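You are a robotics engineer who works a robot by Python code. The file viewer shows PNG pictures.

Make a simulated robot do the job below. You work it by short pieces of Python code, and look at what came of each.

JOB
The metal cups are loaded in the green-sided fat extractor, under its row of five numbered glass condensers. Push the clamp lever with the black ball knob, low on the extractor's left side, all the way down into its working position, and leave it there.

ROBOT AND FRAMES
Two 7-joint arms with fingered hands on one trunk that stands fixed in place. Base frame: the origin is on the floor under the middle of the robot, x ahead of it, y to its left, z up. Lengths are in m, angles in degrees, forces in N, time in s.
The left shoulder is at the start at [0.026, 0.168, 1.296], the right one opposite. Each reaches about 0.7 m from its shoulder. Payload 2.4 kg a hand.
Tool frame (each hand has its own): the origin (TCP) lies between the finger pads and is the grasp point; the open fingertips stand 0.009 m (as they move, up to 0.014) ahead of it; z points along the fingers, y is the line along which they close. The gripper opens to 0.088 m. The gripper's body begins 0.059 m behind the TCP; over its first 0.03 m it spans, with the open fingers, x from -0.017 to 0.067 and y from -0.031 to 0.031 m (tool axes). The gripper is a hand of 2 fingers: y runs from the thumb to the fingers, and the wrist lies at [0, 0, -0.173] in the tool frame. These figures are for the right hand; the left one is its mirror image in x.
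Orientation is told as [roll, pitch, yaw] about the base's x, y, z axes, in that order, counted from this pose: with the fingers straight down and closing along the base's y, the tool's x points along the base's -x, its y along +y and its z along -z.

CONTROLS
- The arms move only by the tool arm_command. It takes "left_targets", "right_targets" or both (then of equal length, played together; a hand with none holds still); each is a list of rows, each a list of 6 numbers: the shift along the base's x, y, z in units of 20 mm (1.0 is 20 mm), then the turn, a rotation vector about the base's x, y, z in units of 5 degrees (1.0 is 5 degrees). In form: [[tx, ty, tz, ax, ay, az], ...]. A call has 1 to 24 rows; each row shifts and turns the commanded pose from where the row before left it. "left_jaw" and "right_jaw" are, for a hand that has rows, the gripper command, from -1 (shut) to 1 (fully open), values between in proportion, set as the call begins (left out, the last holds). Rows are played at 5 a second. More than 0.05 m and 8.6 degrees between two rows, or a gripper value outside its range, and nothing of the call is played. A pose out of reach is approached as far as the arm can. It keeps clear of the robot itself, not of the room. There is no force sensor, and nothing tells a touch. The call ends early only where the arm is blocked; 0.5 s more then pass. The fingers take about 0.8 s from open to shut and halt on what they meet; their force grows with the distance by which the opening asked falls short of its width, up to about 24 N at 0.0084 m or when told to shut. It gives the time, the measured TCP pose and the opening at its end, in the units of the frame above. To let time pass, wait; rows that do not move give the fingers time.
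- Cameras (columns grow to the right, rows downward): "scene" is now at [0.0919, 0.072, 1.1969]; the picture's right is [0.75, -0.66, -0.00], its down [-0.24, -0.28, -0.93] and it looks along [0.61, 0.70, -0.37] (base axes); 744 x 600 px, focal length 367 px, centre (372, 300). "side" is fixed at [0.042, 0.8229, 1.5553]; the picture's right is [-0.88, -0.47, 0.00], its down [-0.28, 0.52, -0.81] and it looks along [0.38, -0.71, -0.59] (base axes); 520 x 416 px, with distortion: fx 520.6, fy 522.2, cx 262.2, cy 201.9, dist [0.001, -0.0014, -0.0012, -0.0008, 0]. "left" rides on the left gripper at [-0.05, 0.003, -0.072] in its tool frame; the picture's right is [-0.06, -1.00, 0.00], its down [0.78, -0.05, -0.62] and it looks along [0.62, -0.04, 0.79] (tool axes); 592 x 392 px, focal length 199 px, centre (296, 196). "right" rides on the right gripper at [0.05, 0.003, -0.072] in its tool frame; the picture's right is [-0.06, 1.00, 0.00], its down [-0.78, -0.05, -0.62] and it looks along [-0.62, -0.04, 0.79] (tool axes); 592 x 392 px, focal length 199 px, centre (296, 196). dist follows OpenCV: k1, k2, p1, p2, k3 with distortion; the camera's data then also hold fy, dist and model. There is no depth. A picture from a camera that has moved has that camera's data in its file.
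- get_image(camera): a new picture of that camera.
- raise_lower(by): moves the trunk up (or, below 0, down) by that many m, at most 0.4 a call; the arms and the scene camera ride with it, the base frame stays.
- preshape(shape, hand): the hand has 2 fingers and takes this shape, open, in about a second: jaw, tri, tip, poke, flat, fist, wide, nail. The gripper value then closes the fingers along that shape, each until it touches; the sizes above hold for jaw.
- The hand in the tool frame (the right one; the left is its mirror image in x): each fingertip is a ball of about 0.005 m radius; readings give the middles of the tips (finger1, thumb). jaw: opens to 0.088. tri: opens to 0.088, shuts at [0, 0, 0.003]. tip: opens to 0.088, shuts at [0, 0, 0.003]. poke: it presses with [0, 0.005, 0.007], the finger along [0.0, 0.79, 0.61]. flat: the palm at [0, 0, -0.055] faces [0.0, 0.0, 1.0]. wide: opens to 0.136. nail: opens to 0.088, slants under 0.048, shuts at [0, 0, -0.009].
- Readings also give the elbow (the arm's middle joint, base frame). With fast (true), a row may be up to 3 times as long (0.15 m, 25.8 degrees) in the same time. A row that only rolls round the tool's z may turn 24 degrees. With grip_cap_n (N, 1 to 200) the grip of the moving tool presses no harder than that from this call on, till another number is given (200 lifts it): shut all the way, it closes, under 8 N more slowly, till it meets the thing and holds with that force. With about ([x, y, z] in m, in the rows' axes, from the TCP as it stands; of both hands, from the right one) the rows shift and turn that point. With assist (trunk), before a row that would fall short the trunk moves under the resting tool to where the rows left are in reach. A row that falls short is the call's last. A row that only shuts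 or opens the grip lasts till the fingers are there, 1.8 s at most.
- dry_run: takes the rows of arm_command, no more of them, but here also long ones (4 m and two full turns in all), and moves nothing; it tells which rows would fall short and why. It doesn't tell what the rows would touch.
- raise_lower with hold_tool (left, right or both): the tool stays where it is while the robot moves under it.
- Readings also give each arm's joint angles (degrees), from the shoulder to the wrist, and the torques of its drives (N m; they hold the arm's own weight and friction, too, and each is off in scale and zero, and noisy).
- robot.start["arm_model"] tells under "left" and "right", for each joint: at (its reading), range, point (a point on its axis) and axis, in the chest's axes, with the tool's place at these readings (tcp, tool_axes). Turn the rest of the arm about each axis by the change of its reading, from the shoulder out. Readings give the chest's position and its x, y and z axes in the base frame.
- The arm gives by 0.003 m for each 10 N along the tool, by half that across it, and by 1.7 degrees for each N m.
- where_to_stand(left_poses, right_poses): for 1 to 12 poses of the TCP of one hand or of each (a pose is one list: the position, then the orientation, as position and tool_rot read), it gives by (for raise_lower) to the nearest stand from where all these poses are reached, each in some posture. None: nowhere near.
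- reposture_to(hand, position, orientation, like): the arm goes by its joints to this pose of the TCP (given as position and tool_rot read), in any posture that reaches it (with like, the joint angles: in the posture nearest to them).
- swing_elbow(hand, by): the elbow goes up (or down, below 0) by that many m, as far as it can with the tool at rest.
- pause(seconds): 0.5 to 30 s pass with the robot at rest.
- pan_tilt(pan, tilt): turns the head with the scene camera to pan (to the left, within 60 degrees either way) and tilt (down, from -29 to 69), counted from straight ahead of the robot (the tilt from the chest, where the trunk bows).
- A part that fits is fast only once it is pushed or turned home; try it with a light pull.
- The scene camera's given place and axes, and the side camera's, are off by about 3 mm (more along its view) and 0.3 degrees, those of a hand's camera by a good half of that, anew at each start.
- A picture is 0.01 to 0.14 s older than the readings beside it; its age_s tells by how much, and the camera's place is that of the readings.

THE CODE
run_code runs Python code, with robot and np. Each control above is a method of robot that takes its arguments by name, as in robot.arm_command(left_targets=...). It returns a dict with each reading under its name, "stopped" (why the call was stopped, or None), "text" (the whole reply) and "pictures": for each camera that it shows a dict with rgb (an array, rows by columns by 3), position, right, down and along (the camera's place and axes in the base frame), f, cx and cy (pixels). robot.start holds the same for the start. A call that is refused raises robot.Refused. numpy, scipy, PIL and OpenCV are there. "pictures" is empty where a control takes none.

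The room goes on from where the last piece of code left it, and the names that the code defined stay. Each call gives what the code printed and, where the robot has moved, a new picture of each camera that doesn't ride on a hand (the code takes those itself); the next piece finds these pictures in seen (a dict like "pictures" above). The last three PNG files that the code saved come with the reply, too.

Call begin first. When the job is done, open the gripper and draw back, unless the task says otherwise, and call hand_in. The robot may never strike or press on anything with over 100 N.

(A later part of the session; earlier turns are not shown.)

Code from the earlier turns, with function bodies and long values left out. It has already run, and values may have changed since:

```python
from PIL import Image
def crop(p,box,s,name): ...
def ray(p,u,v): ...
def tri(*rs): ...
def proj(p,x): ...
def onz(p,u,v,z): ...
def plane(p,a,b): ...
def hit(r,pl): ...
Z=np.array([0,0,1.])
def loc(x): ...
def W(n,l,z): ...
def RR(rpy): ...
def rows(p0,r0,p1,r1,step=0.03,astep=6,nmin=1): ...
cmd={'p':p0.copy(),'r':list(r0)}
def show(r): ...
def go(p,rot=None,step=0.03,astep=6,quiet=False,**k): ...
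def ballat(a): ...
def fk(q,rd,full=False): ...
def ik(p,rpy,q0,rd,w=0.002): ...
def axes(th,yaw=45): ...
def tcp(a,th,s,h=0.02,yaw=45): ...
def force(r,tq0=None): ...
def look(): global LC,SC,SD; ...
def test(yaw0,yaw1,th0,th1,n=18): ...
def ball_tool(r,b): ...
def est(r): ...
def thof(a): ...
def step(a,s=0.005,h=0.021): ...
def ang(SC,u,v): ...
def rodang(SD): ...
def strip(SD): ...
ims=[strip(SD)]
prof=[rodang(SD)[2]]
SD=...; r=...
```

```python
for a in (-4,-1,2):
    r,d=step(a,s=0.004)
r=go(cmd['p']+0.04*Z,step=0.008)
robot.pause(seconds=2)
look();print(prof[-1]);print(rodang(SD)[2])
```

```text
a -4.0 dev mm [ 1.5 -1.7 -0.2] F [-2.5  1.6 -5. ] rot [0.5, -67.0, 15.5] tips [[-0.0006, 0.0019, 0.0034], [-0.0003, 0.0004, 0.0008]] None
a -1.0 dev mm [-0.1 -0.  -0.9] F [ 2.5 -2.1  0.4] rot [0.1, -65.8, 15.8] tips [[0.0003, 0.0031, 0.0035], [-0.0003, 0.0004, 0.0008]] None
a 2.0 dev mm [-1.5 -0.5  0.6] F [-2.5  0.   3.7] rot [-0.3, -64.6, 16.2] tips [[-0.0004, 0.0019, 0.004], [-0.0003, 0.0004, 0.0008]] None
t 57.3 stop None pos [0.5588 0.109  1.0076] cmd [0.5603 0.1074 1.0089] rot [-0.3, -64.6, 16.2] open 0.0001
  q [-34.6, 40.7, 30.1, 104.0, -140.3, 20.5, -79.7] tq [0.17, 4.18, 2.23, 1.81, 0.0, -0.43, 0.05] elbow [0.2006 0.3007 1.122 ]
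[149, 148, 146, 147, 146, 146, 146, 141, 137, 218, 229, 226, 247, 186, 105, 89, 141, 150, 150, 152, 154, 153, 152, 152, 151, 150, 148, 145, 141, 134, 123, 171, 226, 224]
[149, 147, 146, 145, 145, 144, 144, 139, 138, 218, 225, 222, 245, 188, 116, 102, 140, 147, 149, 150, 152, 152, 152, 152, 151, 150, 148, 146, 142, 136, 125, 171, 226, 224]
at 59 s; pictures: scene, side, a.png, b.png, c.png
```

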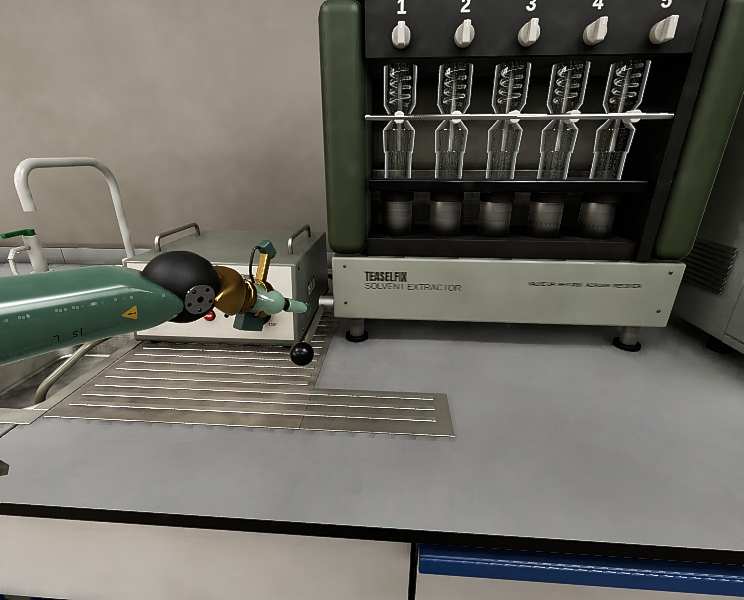

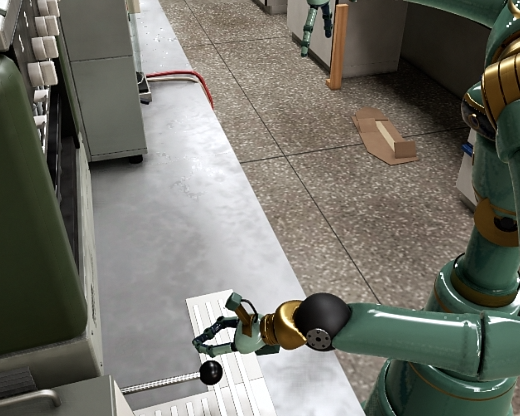

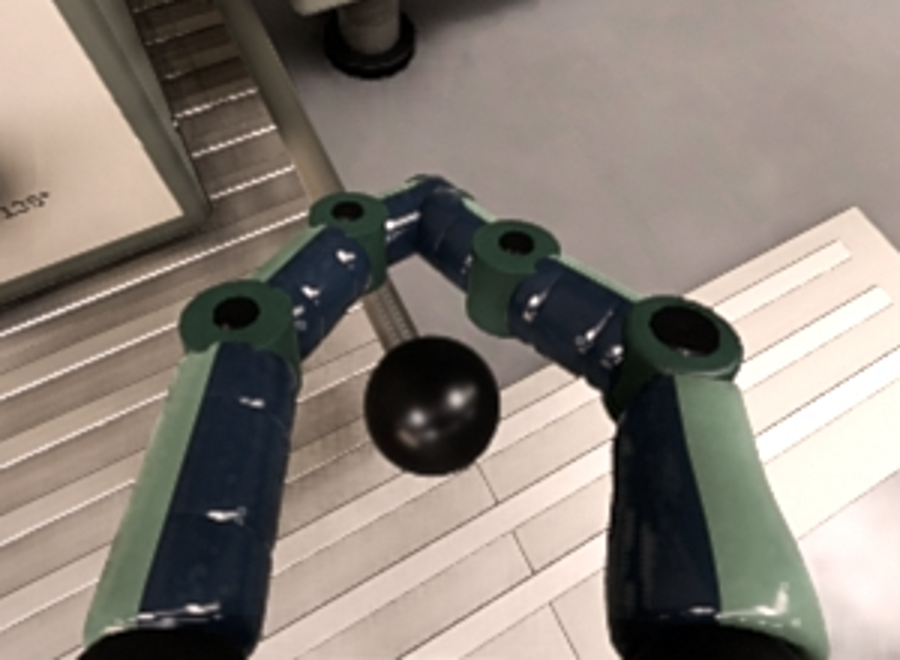

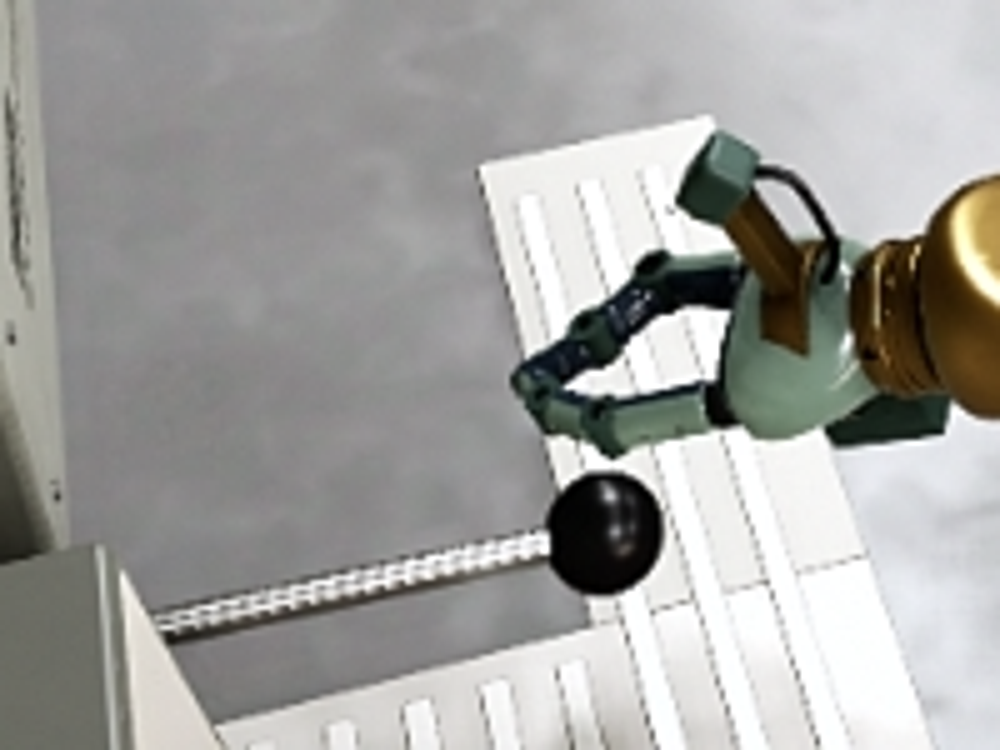

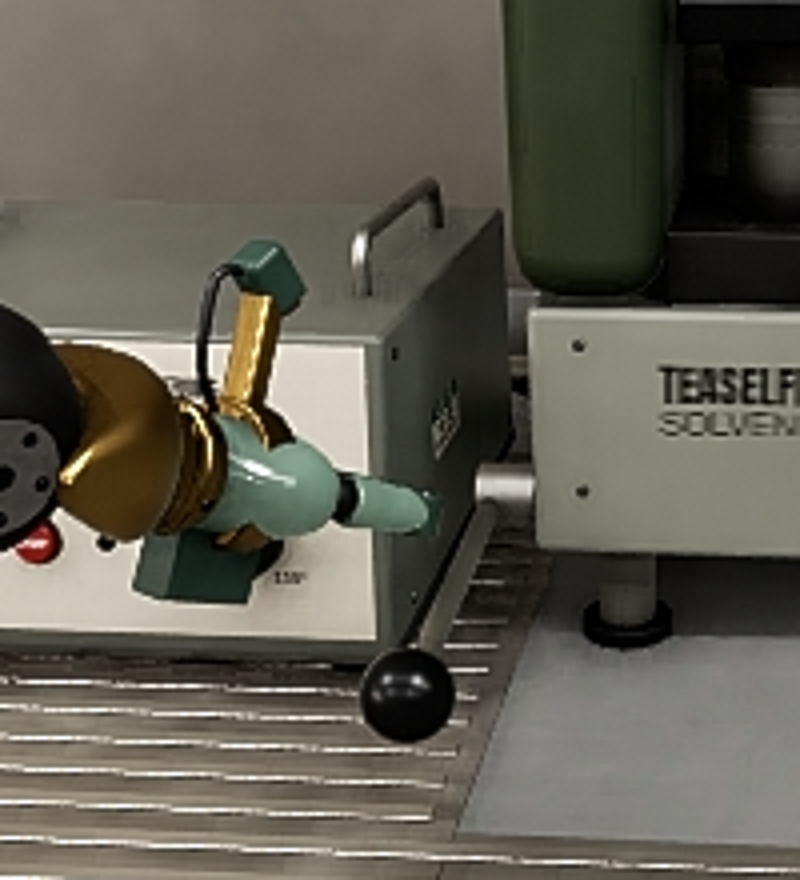

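```python
tgt=W(0.53,0.14,1.17)
print(robot.dry_run(left_targets=rows(cmd['p'],cmd['r'],tgt,[0,-55,16],0.015,3))['text'].split('\n')[0])
r=go(tgt,[0,-55,16],step=0.015,astep=3)
r=robot.arm_command(left_targets=[[0]*6]*3,left_jaw=1);show(r)
robot.pause(seconds=5)
look();print(rodang(SD)[2])
print(ang(SD,90+606/5,266+533/5))
crop(SC,(330,0,744,360),3,'a.png')
```

```text
every row is in reach
t 62.1 stop None pos [0.5295 0.1409 1.1691] cmd [0.53 0.14 1.17] rot [0.4, -55.0, 15.4] open 0.0001
  q [-47.2, 46.8, 67.5, 125.4, -117.4, 58.7, -79.4] tq [-0.93, 3.89, 2.63, 1.0, -0.06, -0.31, 0.04] elbow [0.2052 0.3342 1.1803]
t 63.8 stop None pos [0.5297 0.1409 1.1689] cmd [0.53 0.14 1.17] rot [0.5, -55.2, 15.6] open 0.0873
  q [-47.2, 46.7, 67.4, 125.4, -117.4, 58.6, -79.4] tq [-0.77, 3.53, 2.61, 0.98, -0.11, -0.35, 0.06] elbow [0.2052 0.3342 1.1803]
[153, 150, 150, 149, 148, 147, 147, 142, 140, 219, 228, 226, 246, 189, 115, 102, 144, 151, 151, 154, 155, 156, 155, 155, 154, 153, 152, 149, 145, 140, 129, 173, 225, 224]
(array([0.5517, 0.1135, 0.9428]), np.float64(-1.0473381675524205), np.float64(0.16412742001262315))
at 69 s; pictures: scene, side, b.png, c.png, a.png
```

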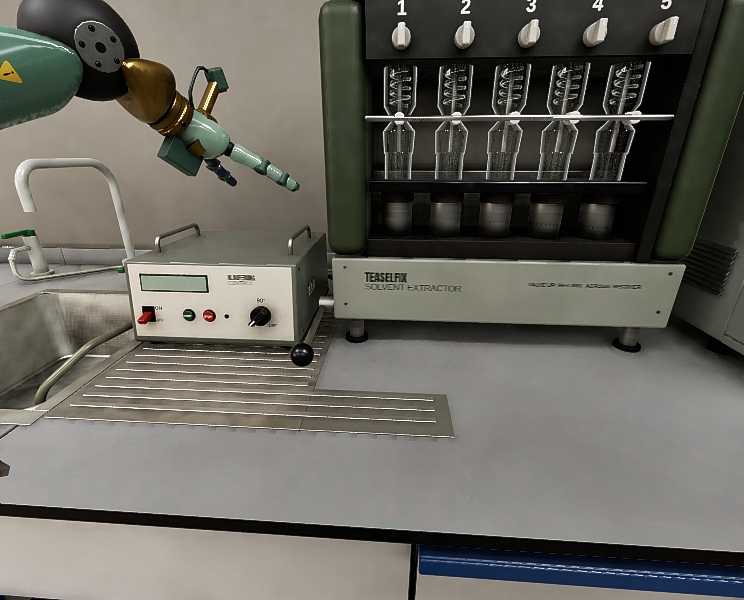

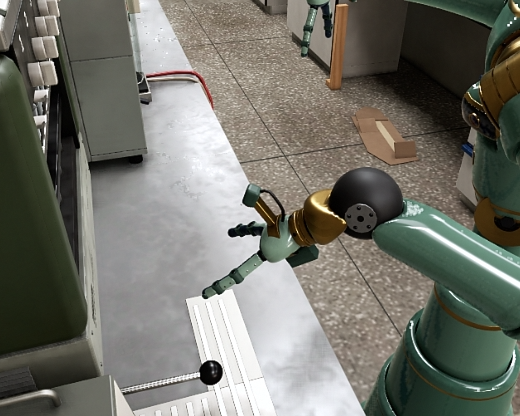

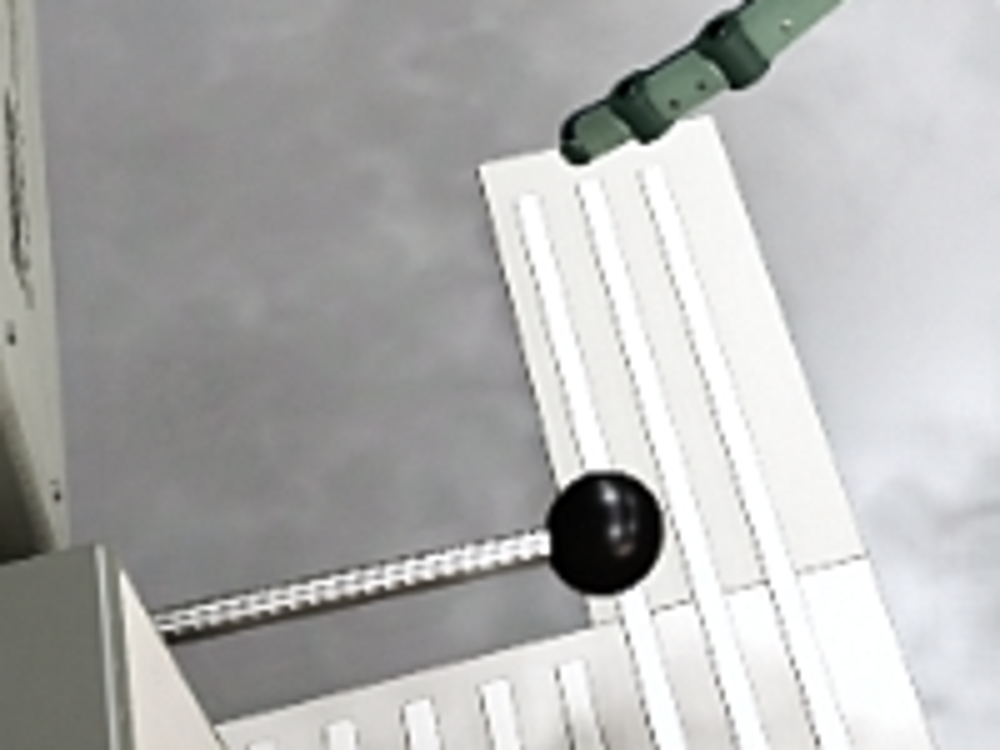

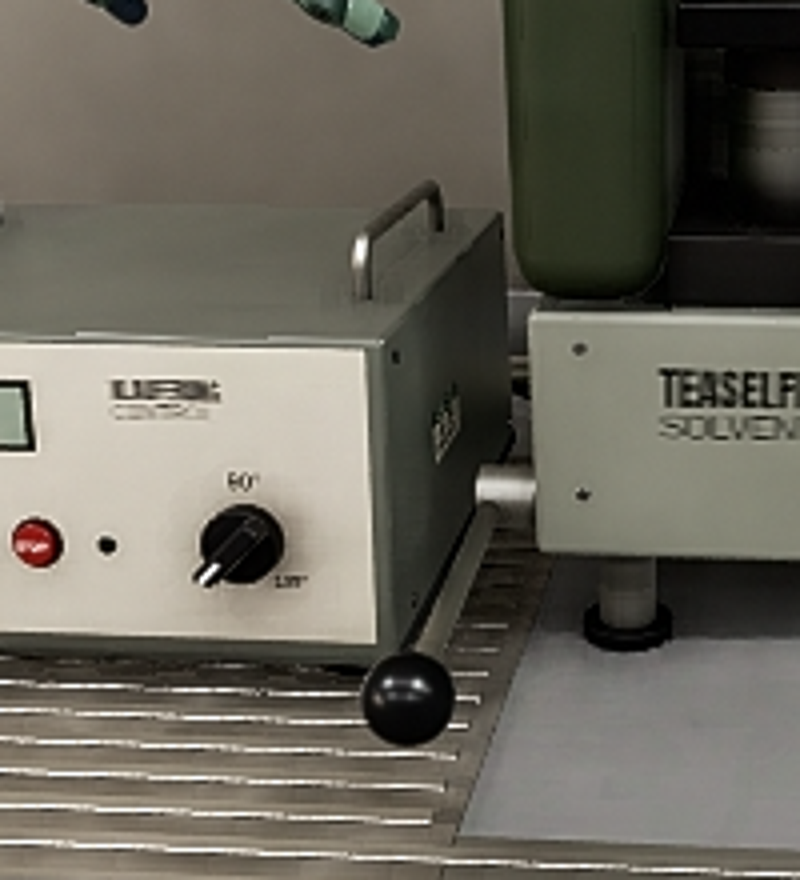

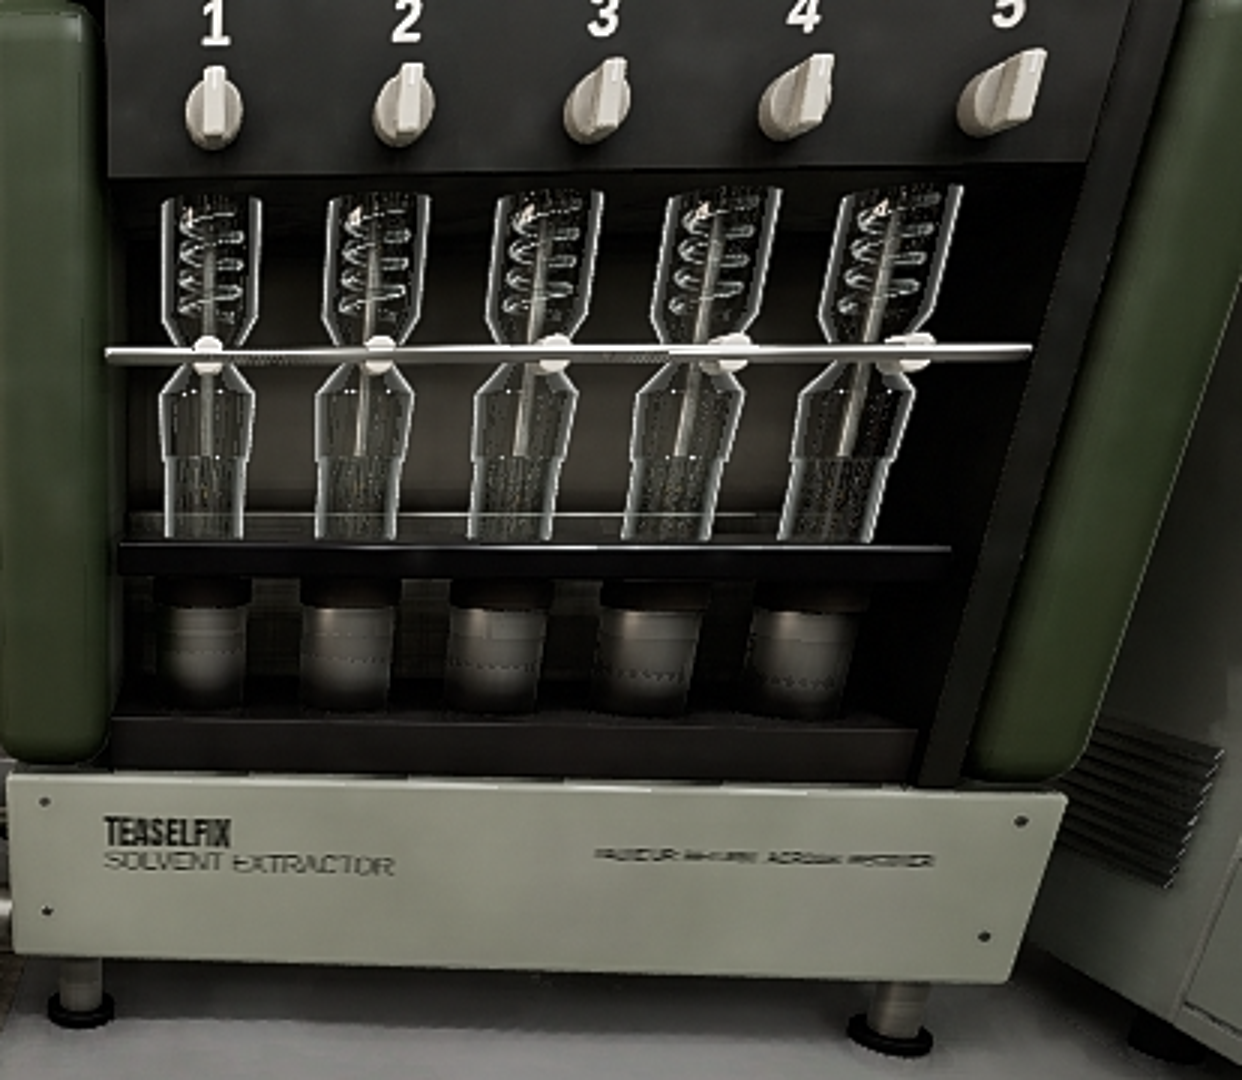

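Request:
hand_in()

```text
Handed in.
```

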